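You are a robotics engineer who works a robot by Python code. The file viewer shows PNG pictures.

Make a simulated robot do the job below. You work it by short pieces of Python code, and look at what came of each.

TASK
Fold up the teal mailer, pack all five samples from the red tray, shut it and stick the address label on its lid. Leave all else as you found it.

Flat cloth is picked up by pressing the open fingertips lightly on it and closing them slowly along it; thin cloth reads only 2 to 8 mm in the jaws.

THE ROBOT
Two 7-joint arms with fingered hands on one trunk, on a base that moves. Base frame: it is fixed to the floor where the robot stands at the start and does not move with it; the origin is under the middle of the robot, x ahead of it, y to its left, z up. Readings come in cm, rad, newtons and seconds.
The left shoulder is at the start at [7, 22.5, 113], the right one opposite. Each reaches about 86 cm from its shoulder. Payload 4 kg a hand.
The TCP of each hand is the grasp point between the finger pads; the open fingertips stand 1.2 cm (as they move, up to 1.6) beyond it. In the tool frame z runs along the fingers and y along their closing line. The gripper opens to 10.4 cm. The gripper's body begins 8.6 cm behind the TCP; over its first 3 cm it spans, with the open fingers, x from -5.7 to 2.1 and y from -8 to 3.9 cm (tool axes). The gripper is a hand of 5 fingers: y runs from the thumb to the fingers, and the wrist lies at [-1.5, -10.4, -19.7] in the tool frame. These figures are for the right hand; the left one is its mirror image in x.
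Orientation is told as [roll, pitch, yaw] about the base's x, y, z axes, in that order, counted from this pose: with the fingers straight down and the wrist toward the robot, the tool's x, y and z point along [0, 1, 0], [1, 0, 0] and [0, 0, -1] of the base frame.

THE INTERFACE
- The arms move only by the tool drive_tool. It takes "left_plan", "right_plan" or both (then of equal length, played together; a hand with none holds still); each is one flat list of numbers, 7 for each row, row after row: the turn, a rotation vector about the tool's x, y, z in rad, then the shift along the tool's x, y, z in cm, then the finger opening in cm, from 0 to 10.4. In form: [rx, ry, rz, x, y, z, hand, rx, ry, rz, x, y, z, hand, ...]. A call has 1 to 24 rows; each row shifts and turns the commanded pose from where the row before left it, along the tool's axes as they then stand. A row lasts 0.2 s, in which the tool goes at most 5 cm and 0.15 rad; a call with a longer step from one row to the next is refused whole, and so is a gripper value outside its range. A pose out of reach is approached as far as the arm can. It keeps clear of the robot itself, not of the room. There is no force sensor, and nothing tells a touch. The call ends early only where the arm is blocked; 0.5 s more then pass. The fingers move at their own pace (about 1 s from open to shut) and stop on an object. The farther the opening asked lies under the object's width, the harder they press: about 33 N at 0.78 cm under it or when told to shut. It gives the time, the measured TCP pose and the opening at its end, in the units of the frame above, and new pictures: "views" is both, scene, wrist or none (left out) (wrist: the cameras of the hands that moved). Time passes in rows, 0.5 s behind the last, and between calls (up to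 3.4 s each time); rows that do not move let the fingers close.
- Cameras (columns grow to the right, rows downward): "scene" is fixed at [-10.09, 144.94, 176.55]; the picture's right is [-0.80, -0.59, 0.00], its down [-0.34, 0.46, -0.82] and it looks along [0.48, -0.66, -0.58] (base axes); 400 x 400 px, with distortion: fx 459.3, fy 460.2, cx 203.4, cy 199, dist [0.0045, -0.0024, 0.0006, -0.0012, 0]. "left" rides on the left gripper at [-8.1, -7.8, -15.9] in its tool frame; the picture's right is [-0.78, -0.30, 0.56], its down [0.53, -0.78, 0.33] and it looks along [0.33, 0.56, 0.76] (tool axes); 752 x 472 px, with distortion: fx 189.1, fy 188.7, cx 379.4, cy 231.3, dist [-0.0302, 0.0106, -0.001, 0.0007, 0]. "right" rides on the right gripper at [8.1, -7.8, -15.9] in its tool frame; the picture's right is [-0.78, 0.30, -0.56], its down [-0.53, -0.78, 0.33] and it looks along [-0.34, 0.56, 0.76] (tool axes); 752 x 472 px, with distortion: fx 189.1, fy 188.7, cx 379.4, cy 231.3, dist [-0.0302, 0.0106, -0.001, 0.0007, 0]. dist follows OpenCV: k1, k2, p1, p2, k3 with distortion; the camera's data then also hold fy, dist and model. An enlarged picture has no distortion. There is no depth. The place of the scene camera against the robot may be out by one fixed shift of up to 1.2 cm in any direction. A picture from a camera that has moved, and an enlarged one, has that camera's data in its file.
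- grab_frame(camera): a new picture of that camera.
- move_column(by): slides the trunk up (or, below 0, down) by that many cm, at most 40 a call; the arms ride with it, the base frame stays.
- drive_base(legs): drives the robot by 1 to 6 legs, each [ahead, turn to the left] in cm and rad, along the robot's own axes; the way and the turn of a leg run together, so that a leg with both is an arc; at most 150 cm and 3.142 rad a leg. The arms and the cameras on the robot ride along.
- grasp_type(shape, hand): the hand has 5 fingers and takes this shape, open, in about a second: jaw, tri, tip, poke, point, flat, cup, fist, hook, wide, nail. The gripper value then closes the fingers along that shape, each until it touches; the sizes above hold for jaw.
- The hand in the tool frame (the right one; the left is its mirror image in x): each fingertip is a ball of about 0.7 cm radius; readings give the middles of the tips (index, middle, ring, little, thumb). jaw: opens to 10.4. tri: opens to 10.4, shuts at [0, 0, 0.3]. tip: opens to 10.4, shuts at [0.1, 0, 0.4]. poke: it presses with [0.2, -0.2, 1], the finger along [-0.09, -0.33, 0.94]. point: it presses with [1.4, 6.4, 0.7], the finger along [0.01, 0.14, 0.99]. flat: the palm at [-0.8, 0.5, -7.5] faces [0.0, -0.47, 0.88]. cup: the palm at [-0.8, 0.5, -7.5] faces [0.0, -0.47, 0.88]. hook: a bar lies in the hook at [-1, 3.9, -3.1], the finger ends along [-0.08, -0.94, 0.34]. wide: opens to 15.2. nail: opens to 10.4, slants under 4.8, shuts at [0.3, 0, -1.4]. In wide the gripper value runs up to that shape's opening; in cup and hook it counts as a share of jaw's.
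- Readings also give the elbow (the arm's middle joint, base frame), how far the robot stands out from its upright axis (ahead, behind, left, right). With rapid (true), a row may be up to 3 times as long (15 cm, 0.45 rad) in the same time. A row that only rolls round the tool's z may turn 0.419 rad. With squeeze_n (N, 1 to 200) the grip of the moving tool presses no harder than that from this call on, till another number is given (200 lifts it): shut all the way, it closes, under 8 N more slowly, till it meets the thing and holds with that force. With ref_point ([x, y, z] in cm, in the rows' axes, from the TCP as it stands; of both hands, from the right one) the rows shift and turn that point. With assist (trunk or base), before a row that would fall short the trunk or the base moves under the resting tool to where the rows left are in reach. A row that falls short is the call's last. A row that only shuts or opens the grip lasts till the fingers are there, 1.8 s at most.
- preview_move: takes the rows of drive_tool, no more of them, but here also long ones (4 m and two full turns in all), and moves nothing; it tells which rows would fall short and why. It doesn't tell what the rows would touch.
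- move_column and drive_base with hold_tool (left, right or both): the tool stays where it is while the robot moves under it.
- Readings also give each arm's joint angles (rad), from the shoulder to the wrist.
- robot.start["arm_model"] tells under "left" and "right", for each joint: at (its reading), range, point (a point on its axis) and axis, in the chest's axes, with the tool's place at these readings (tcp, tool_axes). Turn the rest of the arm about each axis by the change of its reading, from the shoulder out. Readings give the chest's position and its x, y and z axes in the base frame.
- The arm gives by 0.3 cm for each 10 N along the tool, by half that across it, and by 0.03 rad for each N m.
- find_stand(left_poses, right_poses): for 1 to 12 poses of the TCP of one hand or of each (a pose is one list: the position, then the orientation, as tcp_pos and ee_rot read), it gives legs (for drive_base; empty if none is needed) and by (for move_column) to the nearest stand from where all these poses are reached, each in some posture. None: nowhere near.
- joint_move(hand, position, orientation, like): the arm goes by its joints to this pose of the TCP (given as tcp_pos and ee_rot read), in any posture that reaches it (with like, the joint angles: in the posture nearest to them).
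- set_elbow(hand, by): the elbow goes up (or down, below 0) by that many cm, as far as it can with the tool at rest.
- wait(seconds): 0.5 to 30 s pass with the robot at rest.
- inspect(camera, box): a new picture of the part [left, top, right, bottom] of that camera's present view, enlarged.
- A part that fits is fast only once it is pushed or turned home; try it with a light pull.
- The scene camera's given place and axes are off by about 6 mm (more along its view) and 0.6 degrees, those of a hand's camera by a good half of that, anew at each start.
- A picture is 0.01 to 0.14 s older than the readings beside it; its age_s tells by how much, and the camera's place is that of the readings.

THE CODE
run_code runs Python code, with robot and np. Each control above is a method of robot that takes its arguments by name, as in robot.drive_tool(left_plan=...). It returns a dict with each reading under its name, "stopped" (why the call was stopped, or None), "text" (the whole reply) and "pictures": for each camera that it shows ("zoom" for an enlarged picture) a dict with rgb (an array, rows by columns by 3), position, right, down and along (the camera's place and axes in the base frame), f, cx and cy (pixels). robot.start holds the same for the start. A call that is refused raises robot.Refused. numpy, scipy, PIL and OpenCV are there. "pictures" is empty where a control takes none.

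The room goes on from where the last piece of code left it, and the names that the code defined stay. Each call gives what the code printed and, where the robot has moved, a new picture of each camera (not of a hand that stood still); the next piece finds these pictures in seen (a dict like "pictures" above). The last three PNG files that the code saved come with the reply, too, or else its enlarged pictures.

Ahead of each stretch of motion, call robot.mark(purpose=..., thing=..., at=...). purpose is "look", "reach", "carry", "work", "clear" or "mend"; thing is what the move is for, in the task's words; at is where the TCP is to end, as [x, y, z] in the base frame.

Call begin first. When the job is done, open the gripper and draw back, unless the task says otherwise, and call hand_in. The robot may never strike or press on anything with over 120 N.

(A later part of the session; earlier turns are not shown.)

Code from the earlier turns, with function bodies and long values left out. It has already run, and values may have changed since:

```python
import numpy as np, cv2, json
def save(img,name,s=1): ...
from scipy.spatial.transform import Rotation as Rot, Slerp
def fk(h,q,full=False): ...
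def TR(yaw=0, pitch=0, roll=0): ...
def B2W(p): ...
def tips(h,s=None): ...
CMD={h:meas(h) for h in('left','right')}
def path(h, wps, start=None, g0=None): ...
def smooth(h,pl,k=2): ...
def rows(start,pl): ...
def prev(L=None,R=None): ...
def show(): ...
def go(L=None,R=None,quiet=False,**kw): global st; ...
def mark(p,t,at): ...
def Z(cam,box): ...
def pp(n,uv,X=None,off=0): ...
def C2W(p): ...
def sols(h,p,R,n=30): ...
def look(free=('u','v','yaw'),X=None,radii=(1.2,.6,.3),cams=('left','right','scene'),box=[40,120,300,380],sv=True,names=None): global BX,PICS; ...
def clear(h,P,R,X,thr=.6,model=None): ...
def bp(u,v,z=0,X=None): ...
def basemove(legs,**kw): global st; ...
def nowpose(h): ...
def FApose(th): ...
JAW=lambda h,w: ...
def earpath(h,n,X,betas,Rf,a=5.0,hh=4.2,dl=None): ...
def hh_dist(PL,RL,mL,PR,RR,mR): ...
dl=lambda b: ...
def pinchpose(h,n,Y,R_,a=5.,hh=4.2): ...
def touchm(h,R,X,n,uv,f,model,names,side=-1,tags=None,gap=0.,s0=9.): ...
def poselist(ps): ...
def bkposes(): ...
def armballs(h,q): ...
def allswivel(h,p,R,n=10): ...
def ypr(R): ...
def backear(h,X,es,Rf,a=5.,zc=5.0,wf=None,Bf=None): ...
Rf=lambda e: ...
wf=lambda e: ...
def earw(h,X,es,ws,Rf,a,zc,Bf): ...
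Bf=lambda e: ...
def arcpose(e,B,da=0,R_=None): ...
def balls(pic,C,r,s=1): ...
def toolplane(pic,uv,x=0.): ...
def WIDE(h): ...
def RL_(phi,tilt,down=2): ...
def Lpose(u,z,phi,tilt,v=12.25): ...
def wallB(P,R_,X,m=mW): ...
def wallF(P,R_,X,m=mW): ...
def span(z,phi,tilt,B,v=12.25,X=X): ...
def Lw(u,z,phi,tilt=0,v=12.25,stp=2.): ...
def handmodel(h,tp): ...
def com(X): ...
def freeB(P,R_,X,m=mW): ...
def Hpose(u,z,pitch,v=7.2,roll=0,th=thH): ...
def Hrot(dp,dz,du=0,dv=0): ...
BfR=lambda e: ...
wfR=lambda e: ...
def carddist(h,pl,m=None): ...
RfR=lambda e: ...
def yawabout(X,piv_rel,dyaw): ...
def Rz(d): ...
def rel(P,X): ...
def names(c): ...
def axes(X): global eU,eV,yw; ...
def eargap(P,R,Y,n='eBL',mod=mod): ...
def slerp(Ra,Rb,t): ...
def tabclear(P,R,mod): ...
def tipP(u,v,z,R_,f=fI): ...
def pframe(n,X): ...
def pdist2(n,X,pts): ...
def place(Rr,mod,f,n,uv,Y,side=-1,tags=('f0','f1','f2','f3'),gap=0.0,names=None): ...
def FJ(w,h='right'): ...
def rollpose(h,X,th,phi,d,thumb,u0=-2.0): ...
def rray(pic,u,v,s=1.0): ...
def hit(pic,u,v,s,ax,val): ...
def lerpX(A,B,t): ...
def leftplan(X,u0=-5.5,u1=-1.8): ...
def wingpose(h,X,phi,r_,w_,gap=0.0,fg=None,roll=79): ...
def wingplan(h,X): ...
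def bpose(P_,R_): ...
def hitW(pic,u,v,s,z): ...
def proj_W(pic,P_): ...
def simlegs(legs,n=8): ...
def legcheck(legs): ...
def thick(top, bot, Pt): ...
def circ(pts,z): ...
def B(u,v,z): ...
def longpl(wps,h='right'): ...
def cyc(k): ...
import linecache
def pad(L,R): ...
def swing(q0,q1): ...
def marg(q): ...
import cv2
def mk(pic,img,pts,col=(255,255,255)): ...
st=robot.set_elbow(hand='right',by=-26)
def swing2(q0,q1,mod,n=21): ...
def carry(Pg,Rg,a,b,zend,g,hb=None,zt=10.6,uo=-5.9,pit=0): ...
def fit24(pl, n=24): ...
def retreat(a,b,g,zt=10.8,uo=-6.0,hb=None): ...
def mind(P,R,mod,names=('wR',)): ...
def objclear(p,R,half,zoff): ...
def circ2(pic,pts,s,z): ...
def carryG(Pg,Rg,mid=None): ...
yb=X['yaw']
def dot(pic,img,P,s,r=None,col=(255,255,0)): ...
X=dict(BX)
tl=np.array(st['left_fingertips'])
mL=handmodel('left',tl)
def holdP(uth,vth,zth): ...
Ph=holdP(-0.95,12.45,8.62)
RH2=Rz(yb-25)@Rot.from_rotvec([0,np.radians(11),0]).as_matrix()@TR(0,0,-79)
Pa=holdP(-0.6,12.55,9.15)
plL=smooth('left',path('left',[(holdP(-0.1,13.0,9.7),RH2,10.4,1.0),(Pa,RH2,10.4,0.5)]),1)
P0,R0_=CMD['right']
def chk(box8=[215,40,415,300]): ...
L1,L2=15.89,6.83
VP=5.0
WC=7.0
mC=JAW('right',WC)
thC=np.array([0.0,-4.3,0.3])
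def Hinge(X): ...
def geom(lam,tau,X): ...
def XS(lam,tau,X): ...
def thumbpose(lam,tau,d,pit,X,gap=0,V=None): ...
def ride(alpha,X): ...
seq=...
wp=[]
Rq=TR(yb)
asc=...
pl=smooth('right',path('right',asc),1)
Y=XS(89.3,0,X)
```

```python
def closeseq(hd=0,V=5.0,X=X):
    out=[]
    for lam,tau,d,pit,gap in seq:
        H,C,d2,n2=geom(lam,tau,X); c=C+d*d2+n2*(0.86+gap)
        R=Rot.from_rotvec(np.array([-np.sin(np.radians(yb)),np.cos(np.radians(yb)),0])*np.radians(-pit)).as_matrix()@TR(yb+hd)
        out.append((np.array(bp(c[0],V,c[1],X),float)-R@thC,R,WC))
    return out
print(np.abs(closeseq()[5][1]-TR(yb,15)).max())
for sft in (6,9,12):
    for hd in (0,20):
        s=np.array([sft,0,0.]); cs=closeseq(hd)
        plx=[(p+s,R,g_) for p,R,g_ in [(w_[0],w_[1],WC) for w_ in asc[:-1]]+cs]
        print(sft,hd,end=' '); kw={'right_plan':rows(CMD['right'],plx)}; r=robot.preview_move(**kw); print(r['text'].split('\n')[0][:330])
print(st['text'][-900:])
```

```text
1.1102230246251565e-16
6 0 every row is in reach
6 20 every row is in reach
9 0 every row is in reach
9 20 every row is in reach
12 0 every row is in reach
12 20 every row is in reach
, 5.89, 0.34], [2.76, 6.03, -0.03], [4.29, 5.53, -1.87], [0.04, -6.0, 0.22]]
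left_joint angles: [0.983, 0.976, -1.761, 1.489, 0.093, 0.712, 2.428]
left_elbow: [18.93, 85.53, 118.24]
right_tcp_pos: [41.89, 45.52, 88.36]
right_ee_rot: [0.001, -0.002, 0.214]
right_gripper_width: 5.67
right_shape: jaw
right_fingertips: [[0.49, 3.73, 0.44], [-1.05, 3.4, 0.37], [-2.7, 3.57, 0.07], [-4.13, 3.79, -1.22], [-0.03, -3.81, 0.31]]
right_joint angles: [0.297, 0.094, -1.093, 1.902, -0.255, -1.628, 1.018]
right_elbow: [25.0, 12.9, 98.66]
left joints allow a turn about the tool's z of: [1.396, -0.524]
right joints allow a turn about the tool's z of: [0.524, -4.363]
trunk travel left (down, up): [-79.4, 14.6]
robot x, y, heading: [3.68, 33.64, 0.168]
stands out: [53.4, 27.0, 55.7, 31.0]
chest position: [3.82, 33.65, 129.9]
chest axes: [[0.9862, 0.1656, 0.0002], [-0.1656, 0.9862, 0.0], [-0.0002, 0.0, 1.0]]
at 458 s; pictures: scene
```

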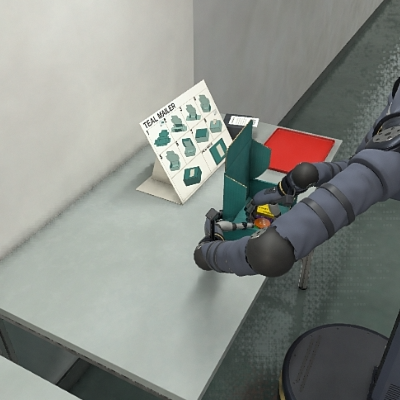

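```python
src=''.join(linecache.getlines(basemove.__code__.co_filename)); i=src.find('def basemove'); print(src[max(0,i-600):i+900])
def FL(hd,down=0):  # flipped: fingers below, thumb on top, tool z along heading, nose down by 'down'
    z=np.array([np.cos(np.radians(down)),0,-np.sin(np.radians(down))]); y=np.array([-np.sin(np.radians(down)),0,-np.cos(np.radians(down))])
    return Rz(hd)@np.c_[np.cross(y,z),y,z]
s=np.array([8,0,0.])
for k,(p,R) in {'pick':(np.array([7,-76.9,7.9]),FL(14)),'prepick':(np.array([1,-78.4,8]),FL(14)),'place':(B(-4.3,0,11.4),FL(yb,20)),'away':(B(-10,0,12),FL(yb,20))}.items():
    ss=[q for q in sols('right',p+s,R,60) if q[2]<0.6 and q[1]<1.6]; ss.sort(key=lambda q:-marg(q))
    for f in (lambda q:q[5]>0,lambda q:q[5]<0):
        print(k,[(q.round(2).tolist(),round(float(marg(q)),2),(C2W(fk('right',q,True)[2][3])-s).round(0).tolist()) for q in [q for q in ss if f(q)][:2]])
```

```text
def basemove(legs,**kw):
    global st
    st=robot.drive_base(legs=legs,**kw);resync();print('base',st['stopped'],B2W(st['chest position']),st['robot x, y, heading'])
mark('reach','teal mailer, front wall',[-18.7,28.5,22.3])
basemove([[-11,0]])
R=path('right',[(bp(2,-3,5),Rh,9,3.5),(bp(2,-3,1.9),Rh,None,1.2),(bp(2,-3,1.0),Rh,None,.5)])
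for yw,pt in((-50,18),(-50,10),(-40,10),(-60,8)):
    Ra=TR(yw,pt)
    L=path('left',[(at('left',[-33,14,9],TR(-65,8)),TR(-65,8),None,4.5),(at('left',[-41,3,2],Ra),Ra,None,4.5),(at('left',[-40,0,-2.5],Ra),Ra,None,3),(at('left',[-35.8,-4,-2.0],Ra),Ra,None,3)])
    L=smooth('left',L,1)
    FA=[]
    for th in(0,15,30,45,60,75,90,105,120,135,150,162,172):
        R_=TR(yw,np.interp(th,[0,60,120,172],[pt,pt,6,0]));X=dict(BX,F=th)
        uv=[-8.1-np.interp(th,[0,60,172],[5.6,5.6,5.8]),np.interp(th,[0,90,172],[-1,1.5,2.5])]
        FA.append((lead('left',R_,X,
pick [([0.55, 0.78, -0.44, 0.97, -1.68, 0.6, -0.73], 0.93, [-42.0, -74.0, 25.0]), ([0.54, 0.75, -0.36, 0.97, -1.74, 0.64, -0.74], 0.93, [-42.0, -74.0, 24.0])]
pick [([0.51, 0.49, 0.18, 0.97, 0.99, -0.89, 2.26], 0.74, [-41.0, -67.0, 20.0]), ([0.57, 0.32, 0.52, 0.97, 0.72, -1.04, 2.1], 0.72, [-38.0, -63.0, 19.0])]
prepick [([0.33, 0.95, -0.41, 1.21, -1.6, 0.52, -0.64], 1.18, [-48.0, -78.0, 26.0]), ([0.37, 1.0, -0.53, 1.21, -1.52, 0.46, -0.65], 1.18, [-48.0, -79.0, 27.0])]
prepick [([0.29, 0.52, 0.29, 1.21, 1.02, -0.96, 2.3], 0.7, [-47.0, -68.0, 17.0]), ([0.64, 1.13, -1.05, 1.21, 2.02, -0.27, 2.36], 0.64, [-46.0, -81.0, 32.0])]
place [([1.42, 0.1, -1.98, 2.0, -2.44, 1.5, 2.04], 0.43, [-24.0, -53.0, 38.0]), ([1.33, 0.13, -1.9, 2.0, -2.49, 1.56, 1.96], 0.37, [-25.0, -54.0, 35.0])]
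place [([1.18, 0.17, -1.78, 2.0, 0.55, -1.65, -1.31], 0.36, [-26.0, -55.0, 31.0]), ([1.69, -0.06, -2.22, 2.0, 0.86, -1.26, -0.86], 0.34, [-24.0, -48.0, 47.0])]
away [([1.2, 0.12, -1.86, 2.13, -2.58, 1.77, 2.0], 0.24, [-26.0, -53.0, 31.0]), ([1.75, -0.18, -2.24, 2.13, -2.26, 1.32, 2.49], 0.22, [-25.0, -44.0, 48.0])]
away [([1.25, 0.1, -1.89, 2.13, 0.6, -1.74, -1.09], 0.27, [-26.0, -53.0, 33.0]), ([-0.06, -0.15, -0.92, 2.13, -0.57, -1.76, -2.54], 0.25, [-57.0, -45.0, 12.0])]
at 458 s; pictures: none, as the robot has not moved
```

```python
mark('reach','teal mailer lid',closeseq()[0][0])
basemove([[-8,0]],hold_tool='both'); show()
print([rel(t,X) for t in tips('left')]); print([rel(t,X) for t in tips('right')])
sh=B2W(st['chest position'])+np.array([7,-22.5,0])
X2=look(free=('u','v','yaw','lid','B','F'),box=[190,100,340,270],sv=False)
chk([250,90,420,250])
```

```text
base None [-63.85 -29.26  44.1 ] [-4.26, 32.28, 0.168]
left tcp [-10.88 -15.27   8.12] err [-0.03  0.03 -0.03] [0. 0. 0.] w 10.33 elbow [-36.  15.  31.] q [ 1.05  0.78 -1.77  1.14  0.08  0.87  2.54]
right tcp [-16.54 -23.57   2.51] err [-0.17  0.11  0.03] [0. 0. 0.] w 5.64 elbow [-42. -52.  15.] q [ 0.43  0.05 -0.99  1.7  -0.14 -1.51  0.95]
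[array([9.61, 7.47, 7.6 ]), array([9.71, 7.87, 5.89]), array([9.85, 8.57, 4.31]), array([10.08, 10.77,  3.28]), array([-0.74, 12.61,  9.19])]
[array([2.07, 2.9 , 2.11]), array([2.12, 1.27, 2.17]), array([ 2.16, -0.36,  2.44]), array([ 2.38, -1.79,  3.73]), array([-5.21,  2.32,  2.2 ])]
{'u': (-14.97, ''), 'v': (-25.91, ''), 'yaw': (2.91, ''), 'lid': (1.59, 105), 'B': (89.04, 17), 'F': (87.94, 58)} med 0.057
at 461 s; pictures: scene, z8.png
```

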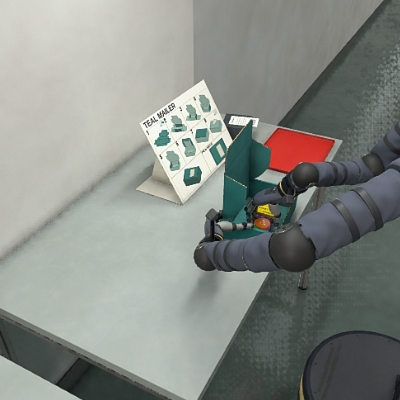

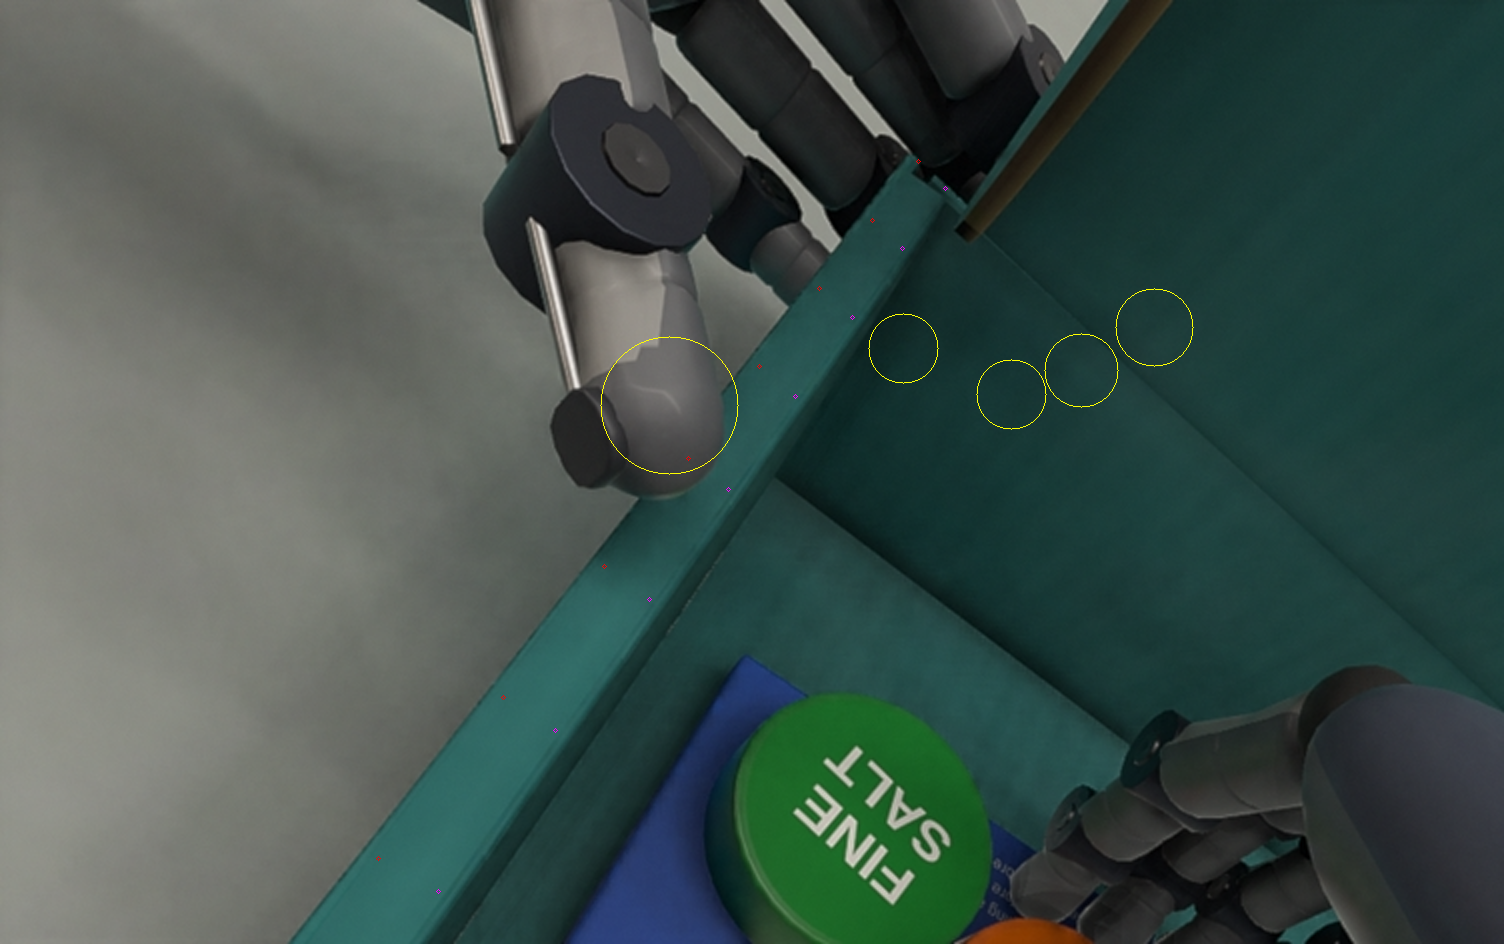

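```python
X=dict(X); X.update(u=-15.02,v=-25.88,yaw=3.05,F=88.4,B=88.6,lid=2.0); yb=X['yaw']; Rq=TR(yb)
eU_=np.array([np.cos(np.radians(yb)),np.sin(np.radians(yb)),0]); eV_=np.array([-eU_[1],eU_[0],0]); eZ=np.array([0,0,1.])
PL0,RL0=CMD['left']; PLh=PL0-0.3*eU_-0.14*eV_-0.68*eZ
plL=path('left',[(PL0-0.3*eU_-0.14*eV_-0.3*eZ,RL0,10.4,0.25),(PLh,RL0,10.4,0.13)])
p0,R0c=thumbpose(89.4,0,5.2,10,X,1.0)
asc=[(B(-1.3,2.6,9),Rq,5.8,2.3),(B(-1.4,4,20),TR(yb,6),WC,4),(B(-0.2,5,31),TR(yb,10),WC,4),(B(5,5,34.2),TR(yb,10),WC,3.5),(B(14.2,5,34.0),TR(yb,10),WC,3.3),(p0,R0c,WC,1.6)]
pl=smooth('right',path('right',asc),1); print(len(pl))
Y=XS(89.4,0,X)
for p,R,g_ in pl[7:]: print(rel(p,X),clear('right',p,R,Y,1.8,mC))
r=prev(L=plL,R=pl)
if 'every row' in r['text']:
    mark('reach','teal mailer lid',p0)
    go(L=plL,R=pl,views='both',squeeze_n=200)
    print([rel(t,X) for t in tips('left')]); print(st['left_fingertips']); print([rel(t,X) for t in tips('right')]); print(st['right_fingertips'])
```

```text
17
[-0.6   4.67 27.33] 
[ 0.35  4.92 30.48] 
[ 2.4  5.  32.6] 
[ 5.12  5.   33.78] 
[ 8.07  5.   34.13] 
[11.13  5.   34.07] 
[13.43  5.   33.67] tuck:thv1.6
[14.17  5.   32.62] tuck:thv1.4
[14.14  5.   31.23] tuck:thv1.1
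[14.11  5.   29.85] tuck:thv1.0
n 17 k 1 every row is in reach
left fingertips at the last pose, as now bent (base frame): [[51.0, 52.7, 92.8], [51.1, 53.0, 91.1], [51.0, 53.7, 89.5], [50.8, 55.9, 88.6], [39.9, 55.4, 94.5]]
right fingertips at the last pose, as now bent (base frame): [[59.5, 52.7, 116.0], [59.9, 51.0, 116.0], [60.2, 49.5, 116.4], [60.5, 48.0, 117.6], [52.7, 50.6, 114.8]]
left tcp [-11.17 -15.32   7.44] err [-0.02  0.13 -0.03] [ 0.  0. -0.] w 9.57 elbow [-36.  15.  31.] q [ 1.04  0.78 -1.76  1.14  0.08  0.87  2.53]
right tcp [ -1.2  -20.12  29.65] err [ 0.    0.02 -0.2 ] [-0.  0. -0.] w 7.0 elbow [-24. -51.  40.] q [ 1.42  0.04 -1.27  1.41  0.59 -1.54  1.18]
[array([9.32, 7.49, 6.91]), array([9.41, 7.9 , 5.19]), array([9.54, 8.6 , 3.62]), array([ 9.9 , 10.71,  2.6 ]), array([-0.88, 12.65,  8.57])]
[[-0.67, 5.64, 0.42], [1.08, 5.89, 0.34], [2.76, 6.03, -0.03], [4.24, 5.68, -1.85], [-0.01, -5.88, 0.1]]
[array([18.28,  5.56, 30.03]), array([18.26,  3.87, 30.  ]), array([18.33,  2.34, 30.41]), array([18.24,  0.79, 31.66]), array([ 9.93,  5.05, 28.66])]
[[0.55, 4.17, 0.35], [-1.14, 4.15, 0.38], [-2.67, 4.29, -0.01], [-4.22, 4.43, -1.26], [0.02, -4.29, 0.25]]
at 465 s; pictures: scene, right, left
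```

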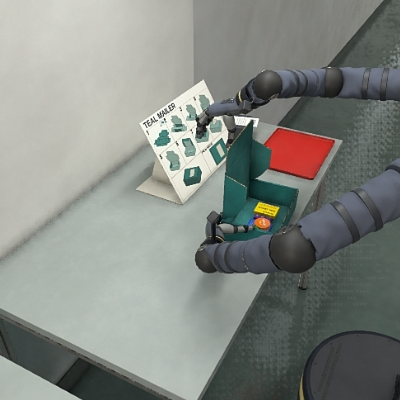

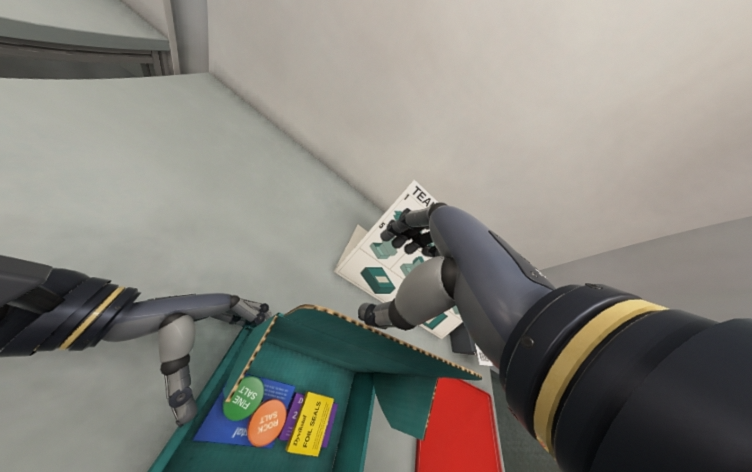

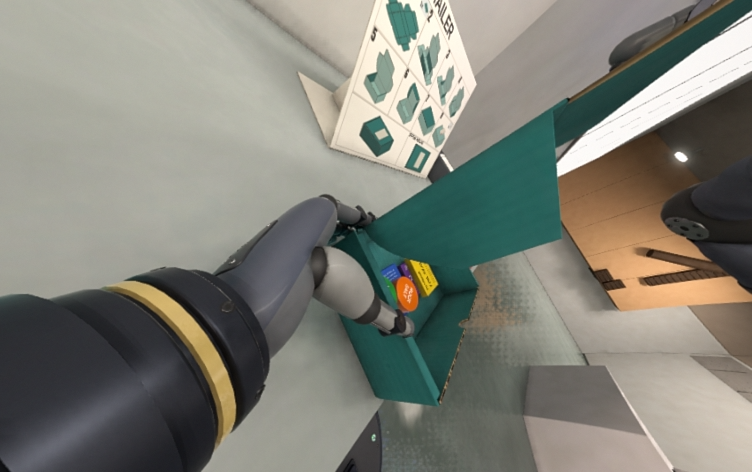

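```python
za=Z('right',[130,280,330,472]); save(za['rgb'],'za.png',1.6)
zb=Z('right',[330,340,470,472]); save(zb['rgb'],'zb.png',1.6)
X2=look(free=('u','v','yaw','lid','B','wR','wL','oR','oL'),box=[190,100,340,270],sv=False)
```

```text
{'u': (-14.93, ''), 'v': (-26.07, ''), 'yaw': (2.89, ''), 'lid': (3.33, 110), 'B': (88.31, 29), 'wR': (91.11, 62), 'wL': (87.46, 69), 'oR': (90.74, 72), 'oL': (92.65, 70)} med 0.066
at 468 s; pictures: za.png, zb.png
```

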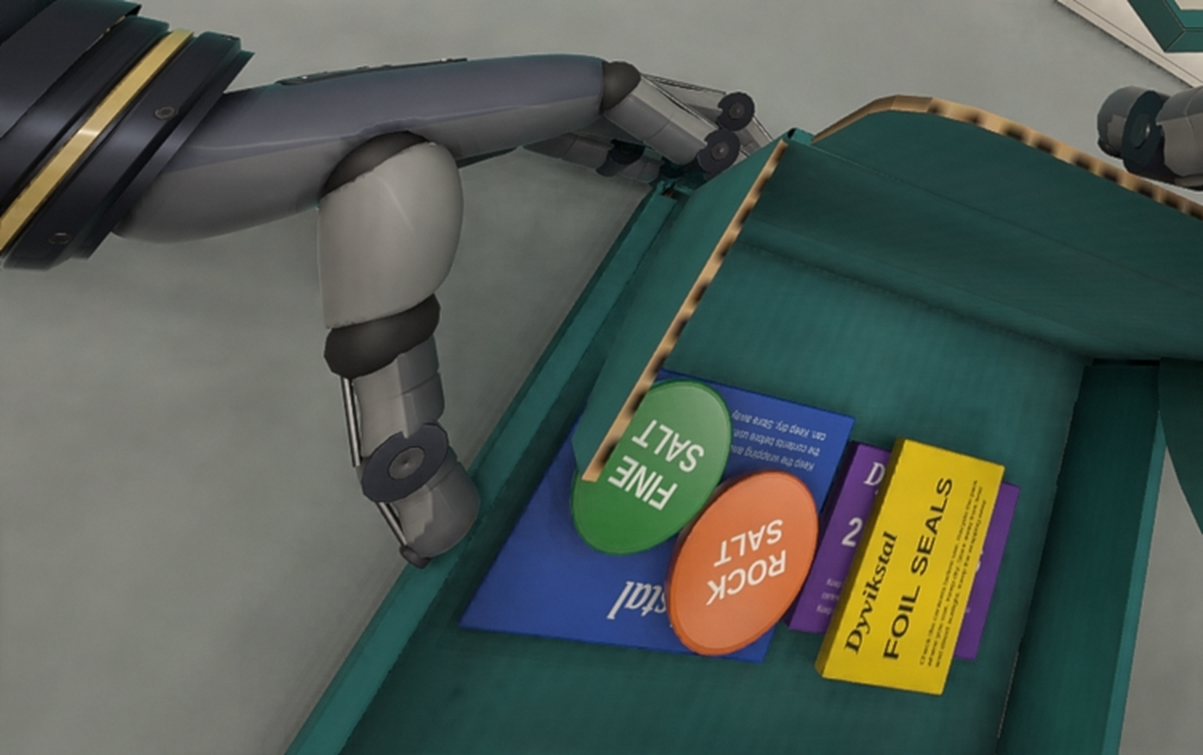

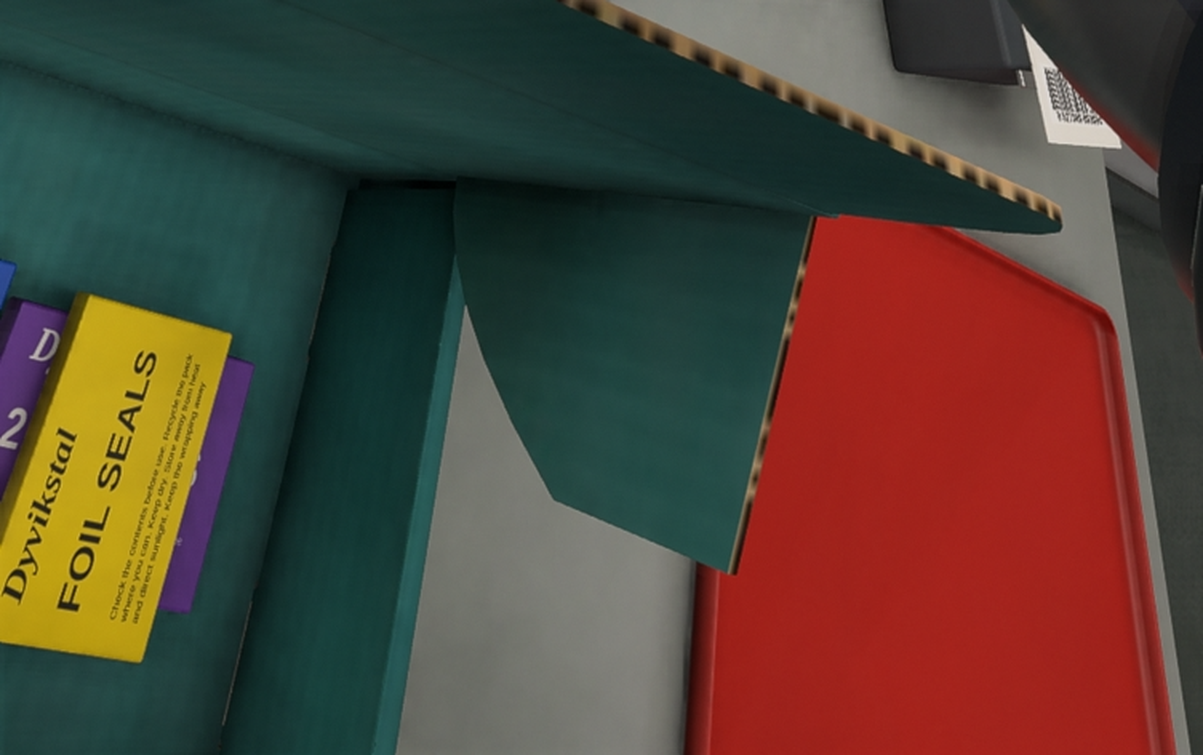

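```python
thC=np.array([0.02,-4.29,0.25])
def lidpl(states,X):
    return [thumbpose(l,t,d,pit,X,gap)+(WC,) for l,t,d,pit,gap in states]
stt=[(89.4,0,5.2,10,0.6),(88,0,5.2,10,0.3),(85,0,5.2,10,0.3),(81,0,5.2,10,0.3),(77,0,5.2,10,0.3),(73,0,5.2,10,0.3),(69,0,5.2,10,0.3),(66,0,5.2,10,0.3),(63,0,5.2,10,0.3)]
pl=lidpl(stt,X)
r=prev(R=pl)
mark('work','teal mailer lid',thumbpose(1,0,5,16,X)[0])
go(R=pl,views='both')
print([rel(t,X) for t in tips('left')]); print(rel(tips('right')[4],X),st['right_fingertips'][4])
X2=look(free=('u','v','yaw','lid','tuck','wR','wL'),X=dict(XS(63,0,X),wL=91,wR=90),box=[190,100,340,270],sv=True)
```

```text
n 9 k 1 every row is in reach
right fingertips at the last pose, as now bent (base frame): [[50.2, 50.7, 114.2], [50.6, 49.0, 114.2], [51.0, 47.4, 114.7], [51.2, 45.9, 116.0], [42.2, 48.3, 112.9]]
left tcp [-11.18 -15.31   7.45] err [-0.03  0.14 -0.02] [ 0.  0. -0.] w 9.32 elbow [-36.  15.  31.] q [ 1.04  0.78 -1.76  1.14  0.08  0.87  2.53]
right tcp [-11.16 -20.53  27.98] err [ 0.2   0.17 -0.02] [-0. -0. -0.] w 6.96 elbow [-24. -53.  38.] q [ 1.36  0.1  -1.32  1.8   0.57 -1.78  1.4 ]
[array([9.41, 7.66, 6.85]), array([9.4 , 7.92, 5.2 ]), array([9.54, 8.61, 3.63]), array([ 9.79, 10.81,  2.62]), array([-0.71, 12.62,  8.6 ])]
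[ 0.06  5.15 26.98] [0.0, -4.19, 0.27]
{'u': (-15.04, ''), 'v': (-26.22, ''), 'yaw': (3.26, ''), 'lid': (27.28, 77), 'tuck': (3.01, 67), 'wR': (93.14, 38), 'wL': (87.86, 56)} med 0.066
at 473 s; pictures: scene, right, a.png, b.png, c.png
```

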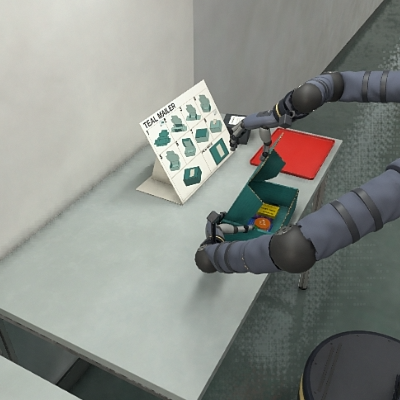

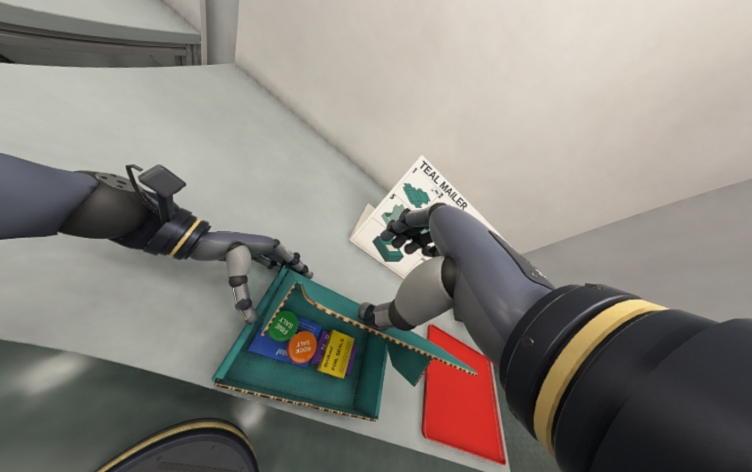

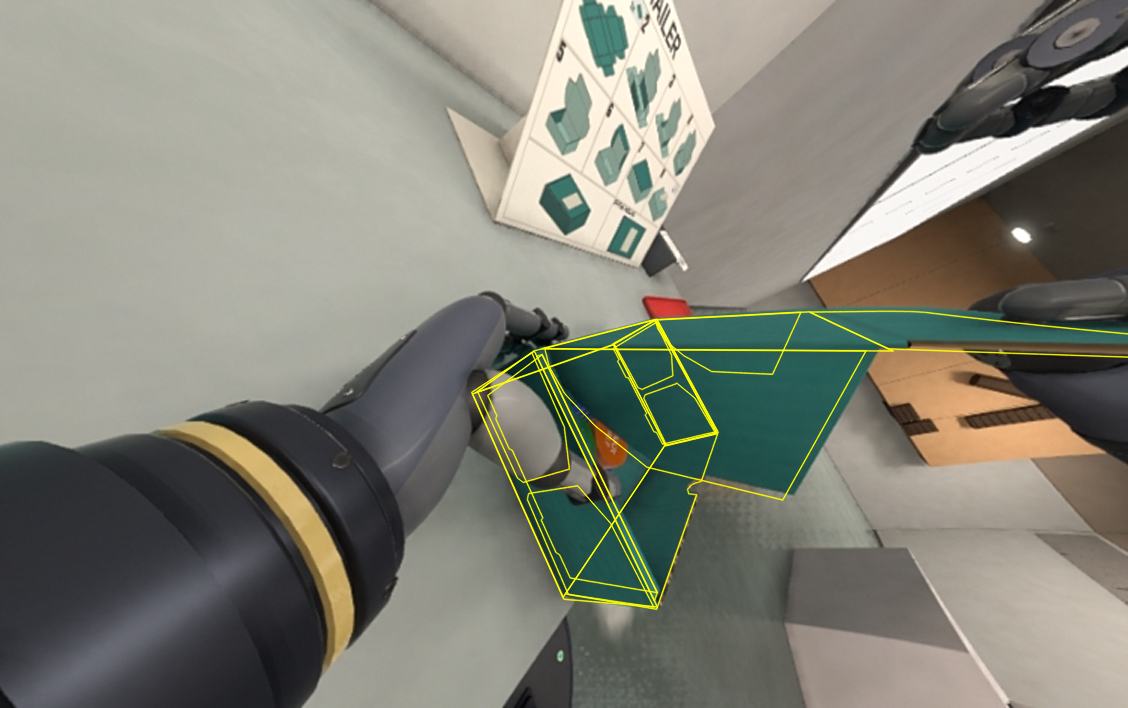

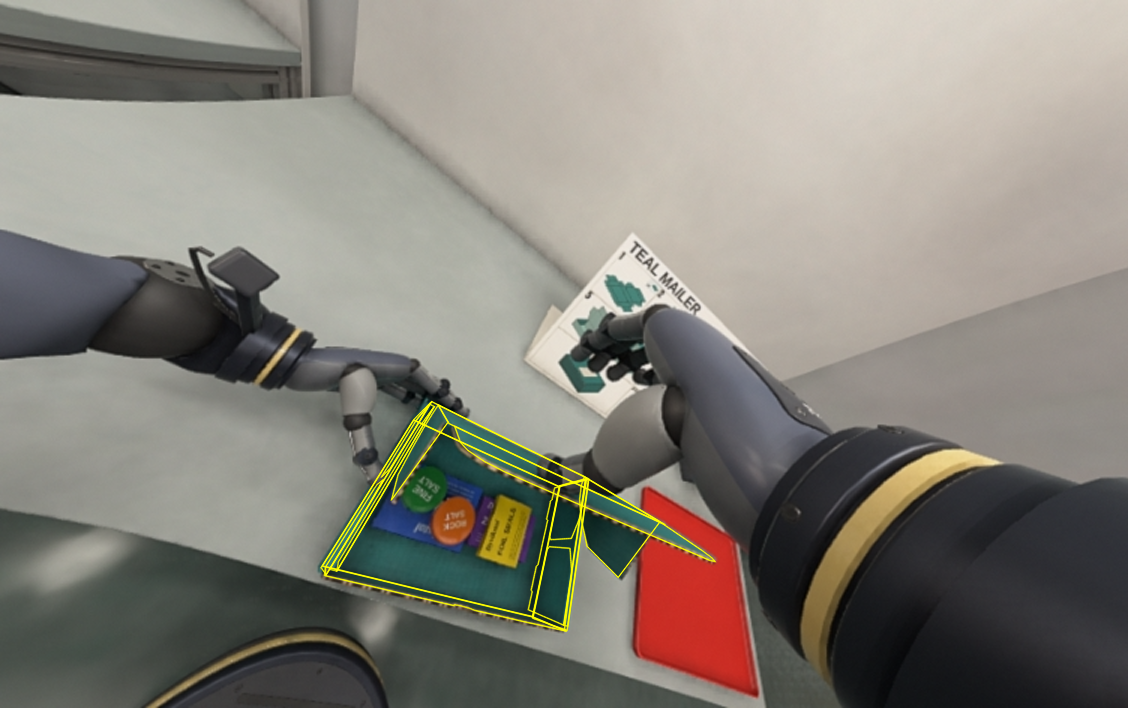

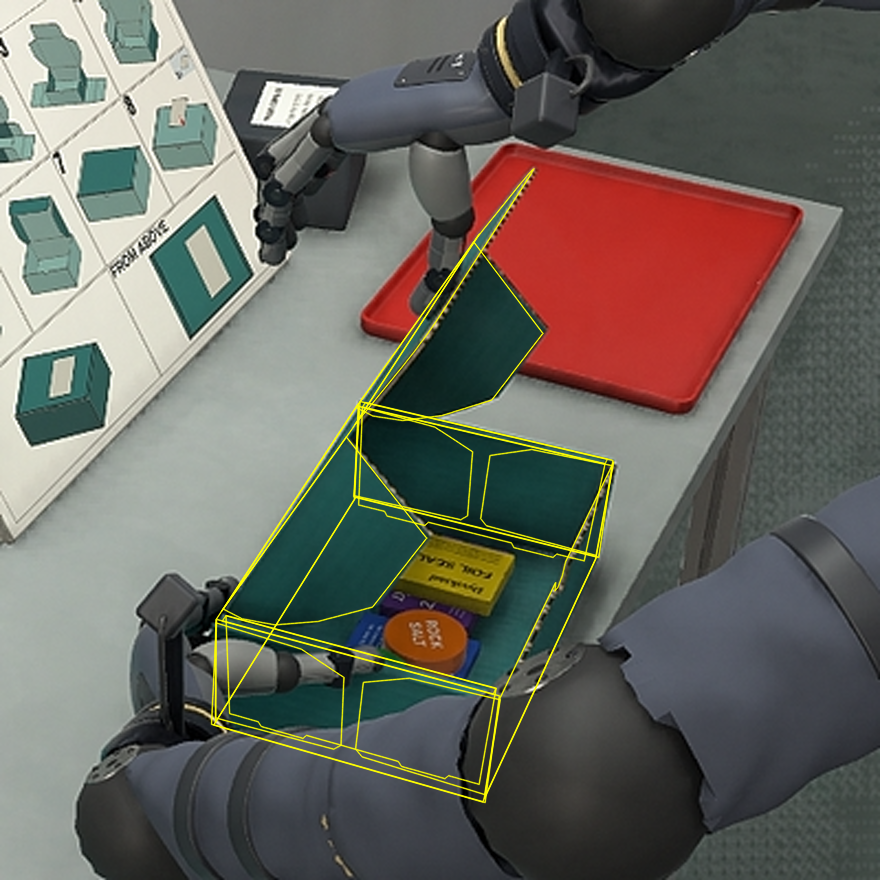

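```python
Y=XS(64,2,X)
za=Z('left',[345,215,415,285]); save(za['rgb'],'za.png',1.4)
zb=Z('right',[365,310,425,390]); save(zb['rgb'],'zb.png',1.4)
zc=Z('right',[255,260,315,330]); save(zc['rgb'],'zc.png',1.4)
```

```text
at 475 s; pictures: za.png, zb.png, zc.png
```

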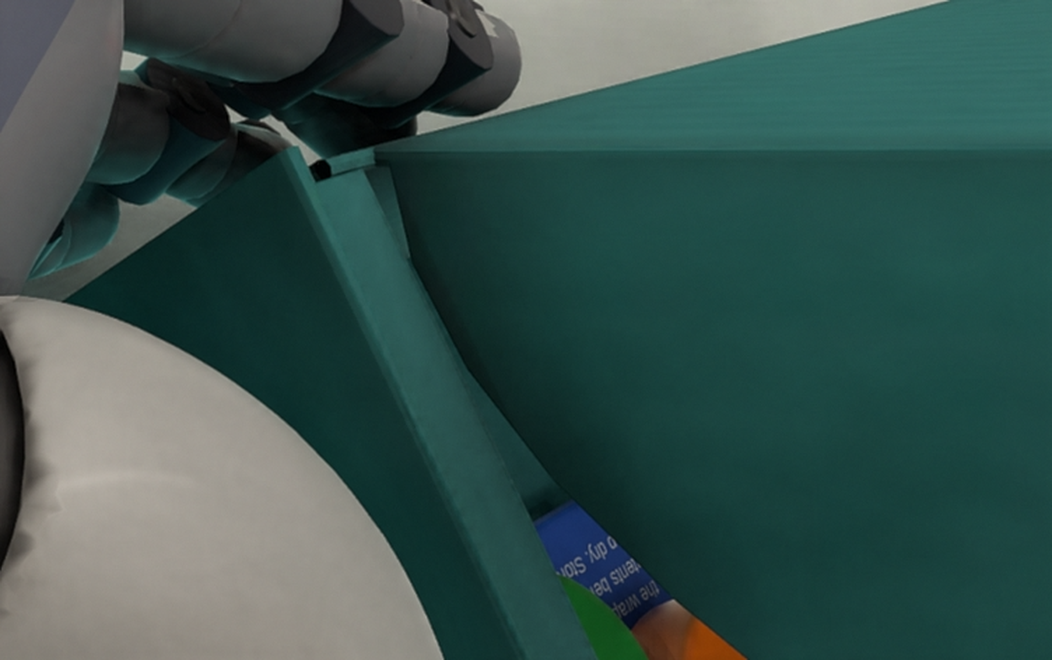

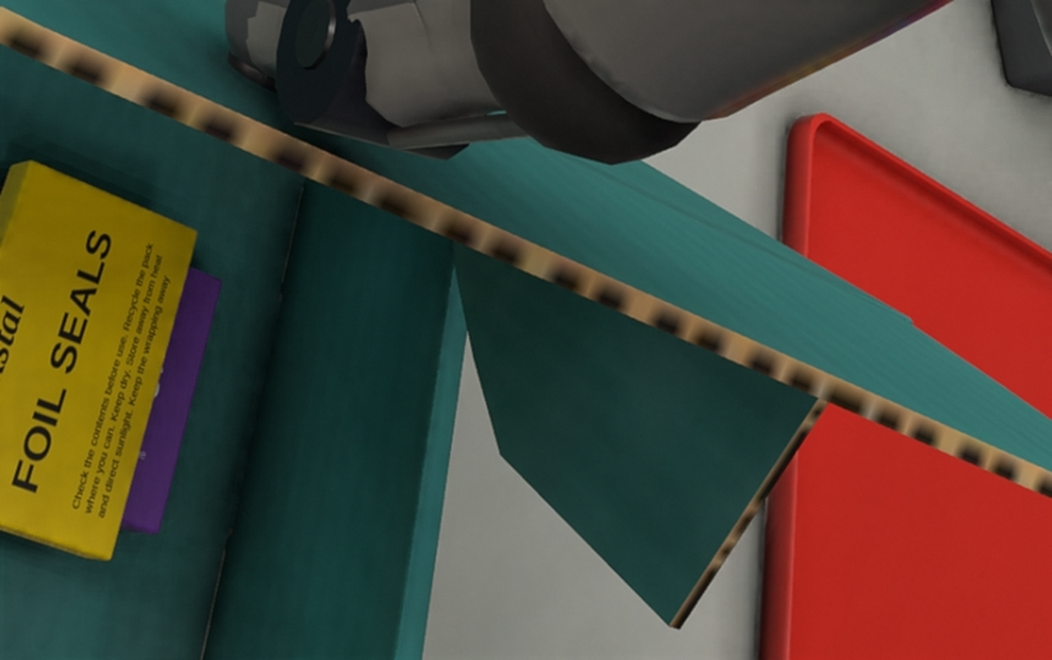

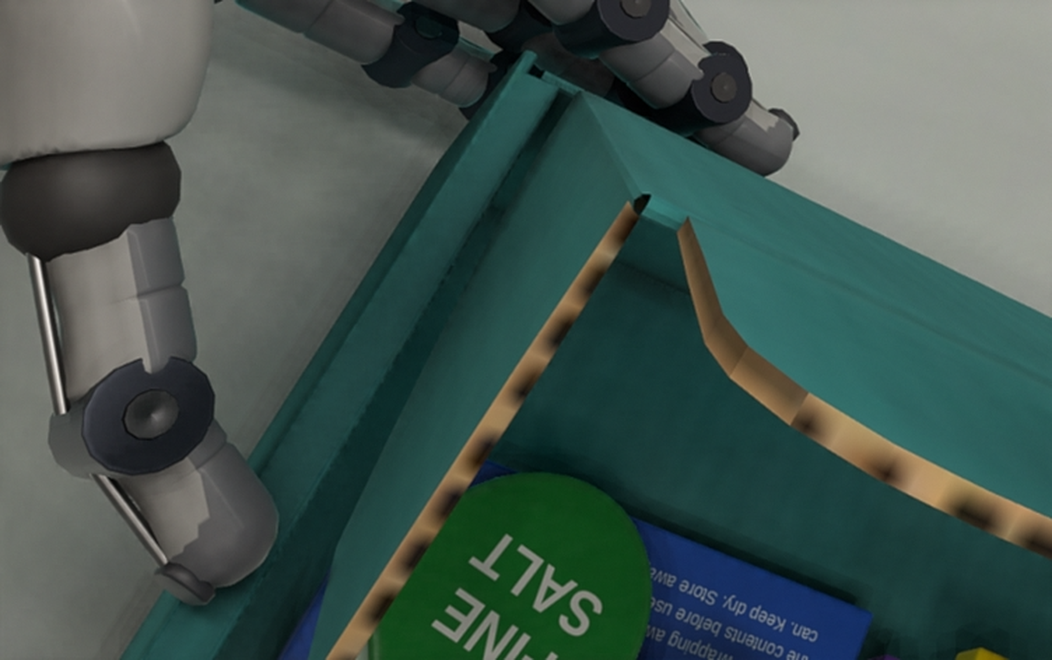

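```python
X=dict(X); X.update(u=-15.02,v=-26.1,yaw=3.1)
stt=[(l,0,5.2,10,0.2) for l in (60,57,54,51,48,45)]
pl=lidpl(stt,X)
go(R=pl,views='both')
print([rel(t,X) for t in tips('left')]); print(rel(tips('right')[4],X),st['right_fingertips'][4])
X2=look(free=('u','v','yaw','lid','tuck','wR','wL'),X=dict(XS(46,3,X),wL=91,wR=90),box=[190,100,340,270],sv=False)
zb=Z('scene',[215,150,305,240]); save(zb['rgb'],'zb.png',2.2)
```

```text
left tcp [-11.18 -15.31   7.46] err [-0.03  0.14 -0.01] [ 0.  0. -0.] w 9.25 elbow [-36.  15.  31.] q [ 1.04  0.78 -1.76  1.14  0.08  0.87  2.53]
right tcp [-17.14 -21.15  24.47] err [-0.15  0.07  0.12] [-0. -0. -0.] w 7.09 elbow [-24. -53.  38.] q [ 1.39  0.12 -1.48  1.98  0.6  -1.83  1.63]
[array([9.43, 7.87, 6.86]), array([9.42, 8.13, 5.21]), array([9.56, 8.82, 3.64]), array([ 9.81, 11.02,  2.63]), array([-0.59, 12.71,  8.63])]
[-5.94  4.96 23.42] [-0.11, -4.22, 0.32]
{'u': (-15.15, ''), 'v': (-26.27, ''), 'yaw': (3.46, ''), 'lid': (46.04, 73), 'tuck': (3.91, 93), 'wR': (87.66, 4), 'wL': (87.93, 61)} med 0.053
at 481 s; pictures: scene, right, zb.png
```

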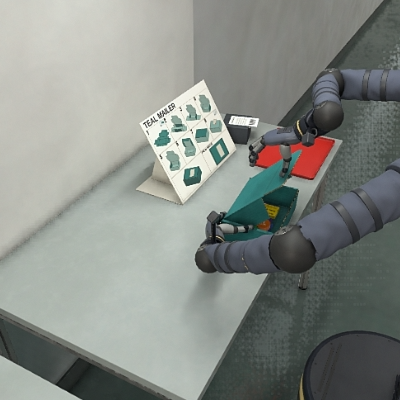

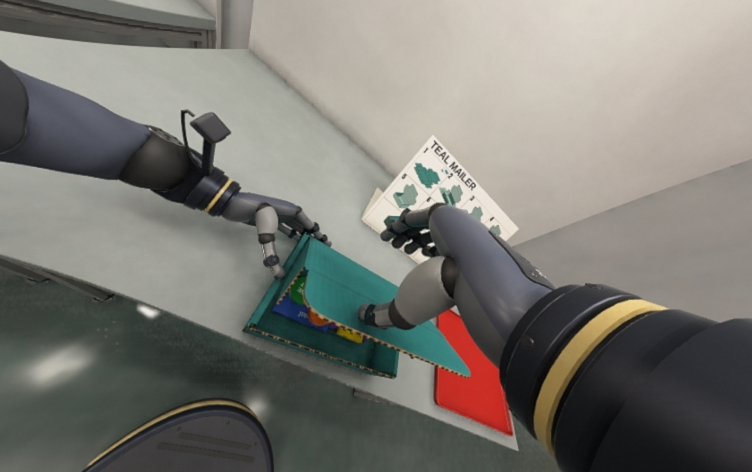

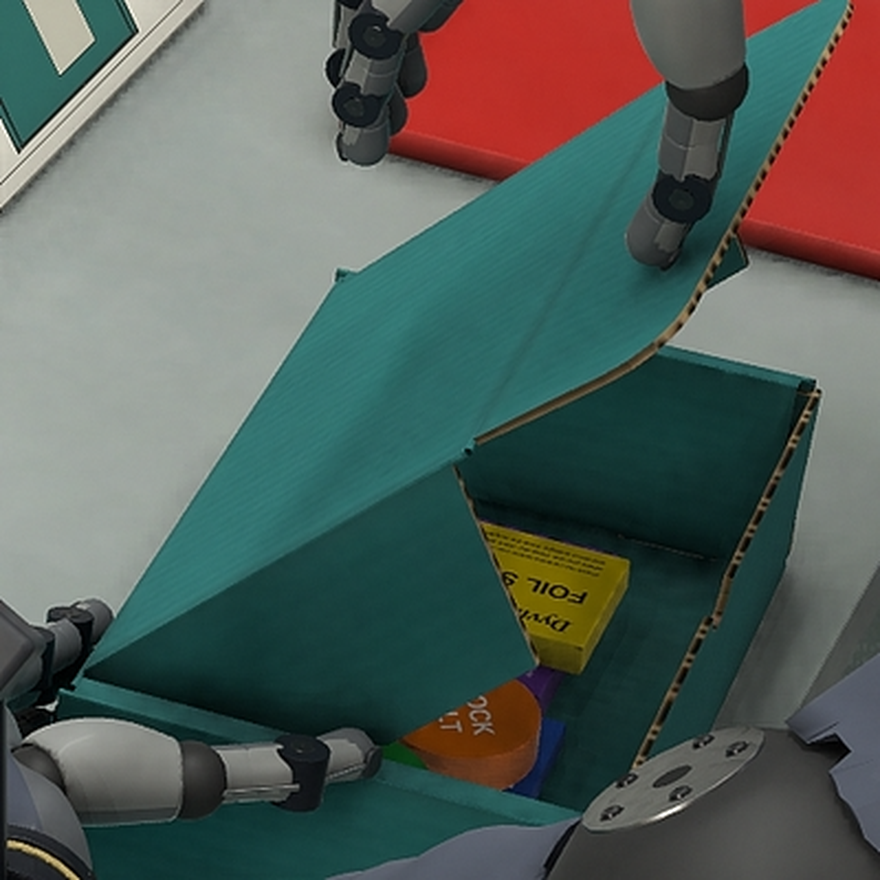

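```python
X=dict(X); X.update(u=-15.08,v=-26.18,yaw=3.25); yb=X['yaw']
stt=[(l,t,5.2,p,0.05) for l,t,p in ((42,3,10),(38,3,10.5),(34,3,11),(30,3,11.5),(26,3,12),(22,3,13),(18,3,13.5),(14,3,14),(10,3,15),(7,3,15.5))]
pl=lidpl(stt,X)
r=prev(R=pl+lidpl([(l,t,d,p,0) for l,t,d,p,_ in seq[6:]],X))
go(R=pl,views='both')
print([rel(t,X) for t in tips('left')]); print(rel(tips('right')[4],X),st['right_fingertips'][4])
X2=look(free=('u','v','yaw','lid','tuck'),X=dict(XS(7,4,X),wL=90,wR=90),box=[190,130,340,280],sv=True)
```

```text
n 21 k 1 every row is in reach
right fingertips at the last pose, as now bent (base frame): [[41.7, 48.5, 98.2], [42.1, 46.8, 98.2], [42.4, 45.3, 98.7], [42.2, 43.7, 99.8], [34.5, 46.3, 94.3]]
left tcp [-11.19 -15.31   7.47] err [-0.04  0.15  0.  ] [ 0.  0. -0.] w 9.25 elbow [-36.  15.  31.] q [ 1.04  0.78 -1.76  1.14  0.08  0.87  2.53]
right tcp [-23.9  -21.52  12.38] err [-0.01  0.18  0.09] [-0.  0. -0.] w 7.24 elbow [-26. -52.  31.] q [ 1.2   0.07 -1.83  2.06  0.26 -1.87  1.89]
[array([9.5 , 7.93, 6.87]), array([9.5 , 8.18, 5.22]), array([9.63, 8.87, 3.65]), array([ 9.89, 11.07,  2.64]), array([-0.51, 12.79,  8.64])]
[-12.71   5.04  10.95] [-0.11, -4.4, 0.28]
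{'u': (-15.28, ''), 'v': (-26.36, ''), 'yaw': (2.37, ''), 'lid': (84.21, 34), 'tuck': (4.3, 85)} med 0.055
at 486 s; pictures: scene, right, a.png, b.png, c.png
```

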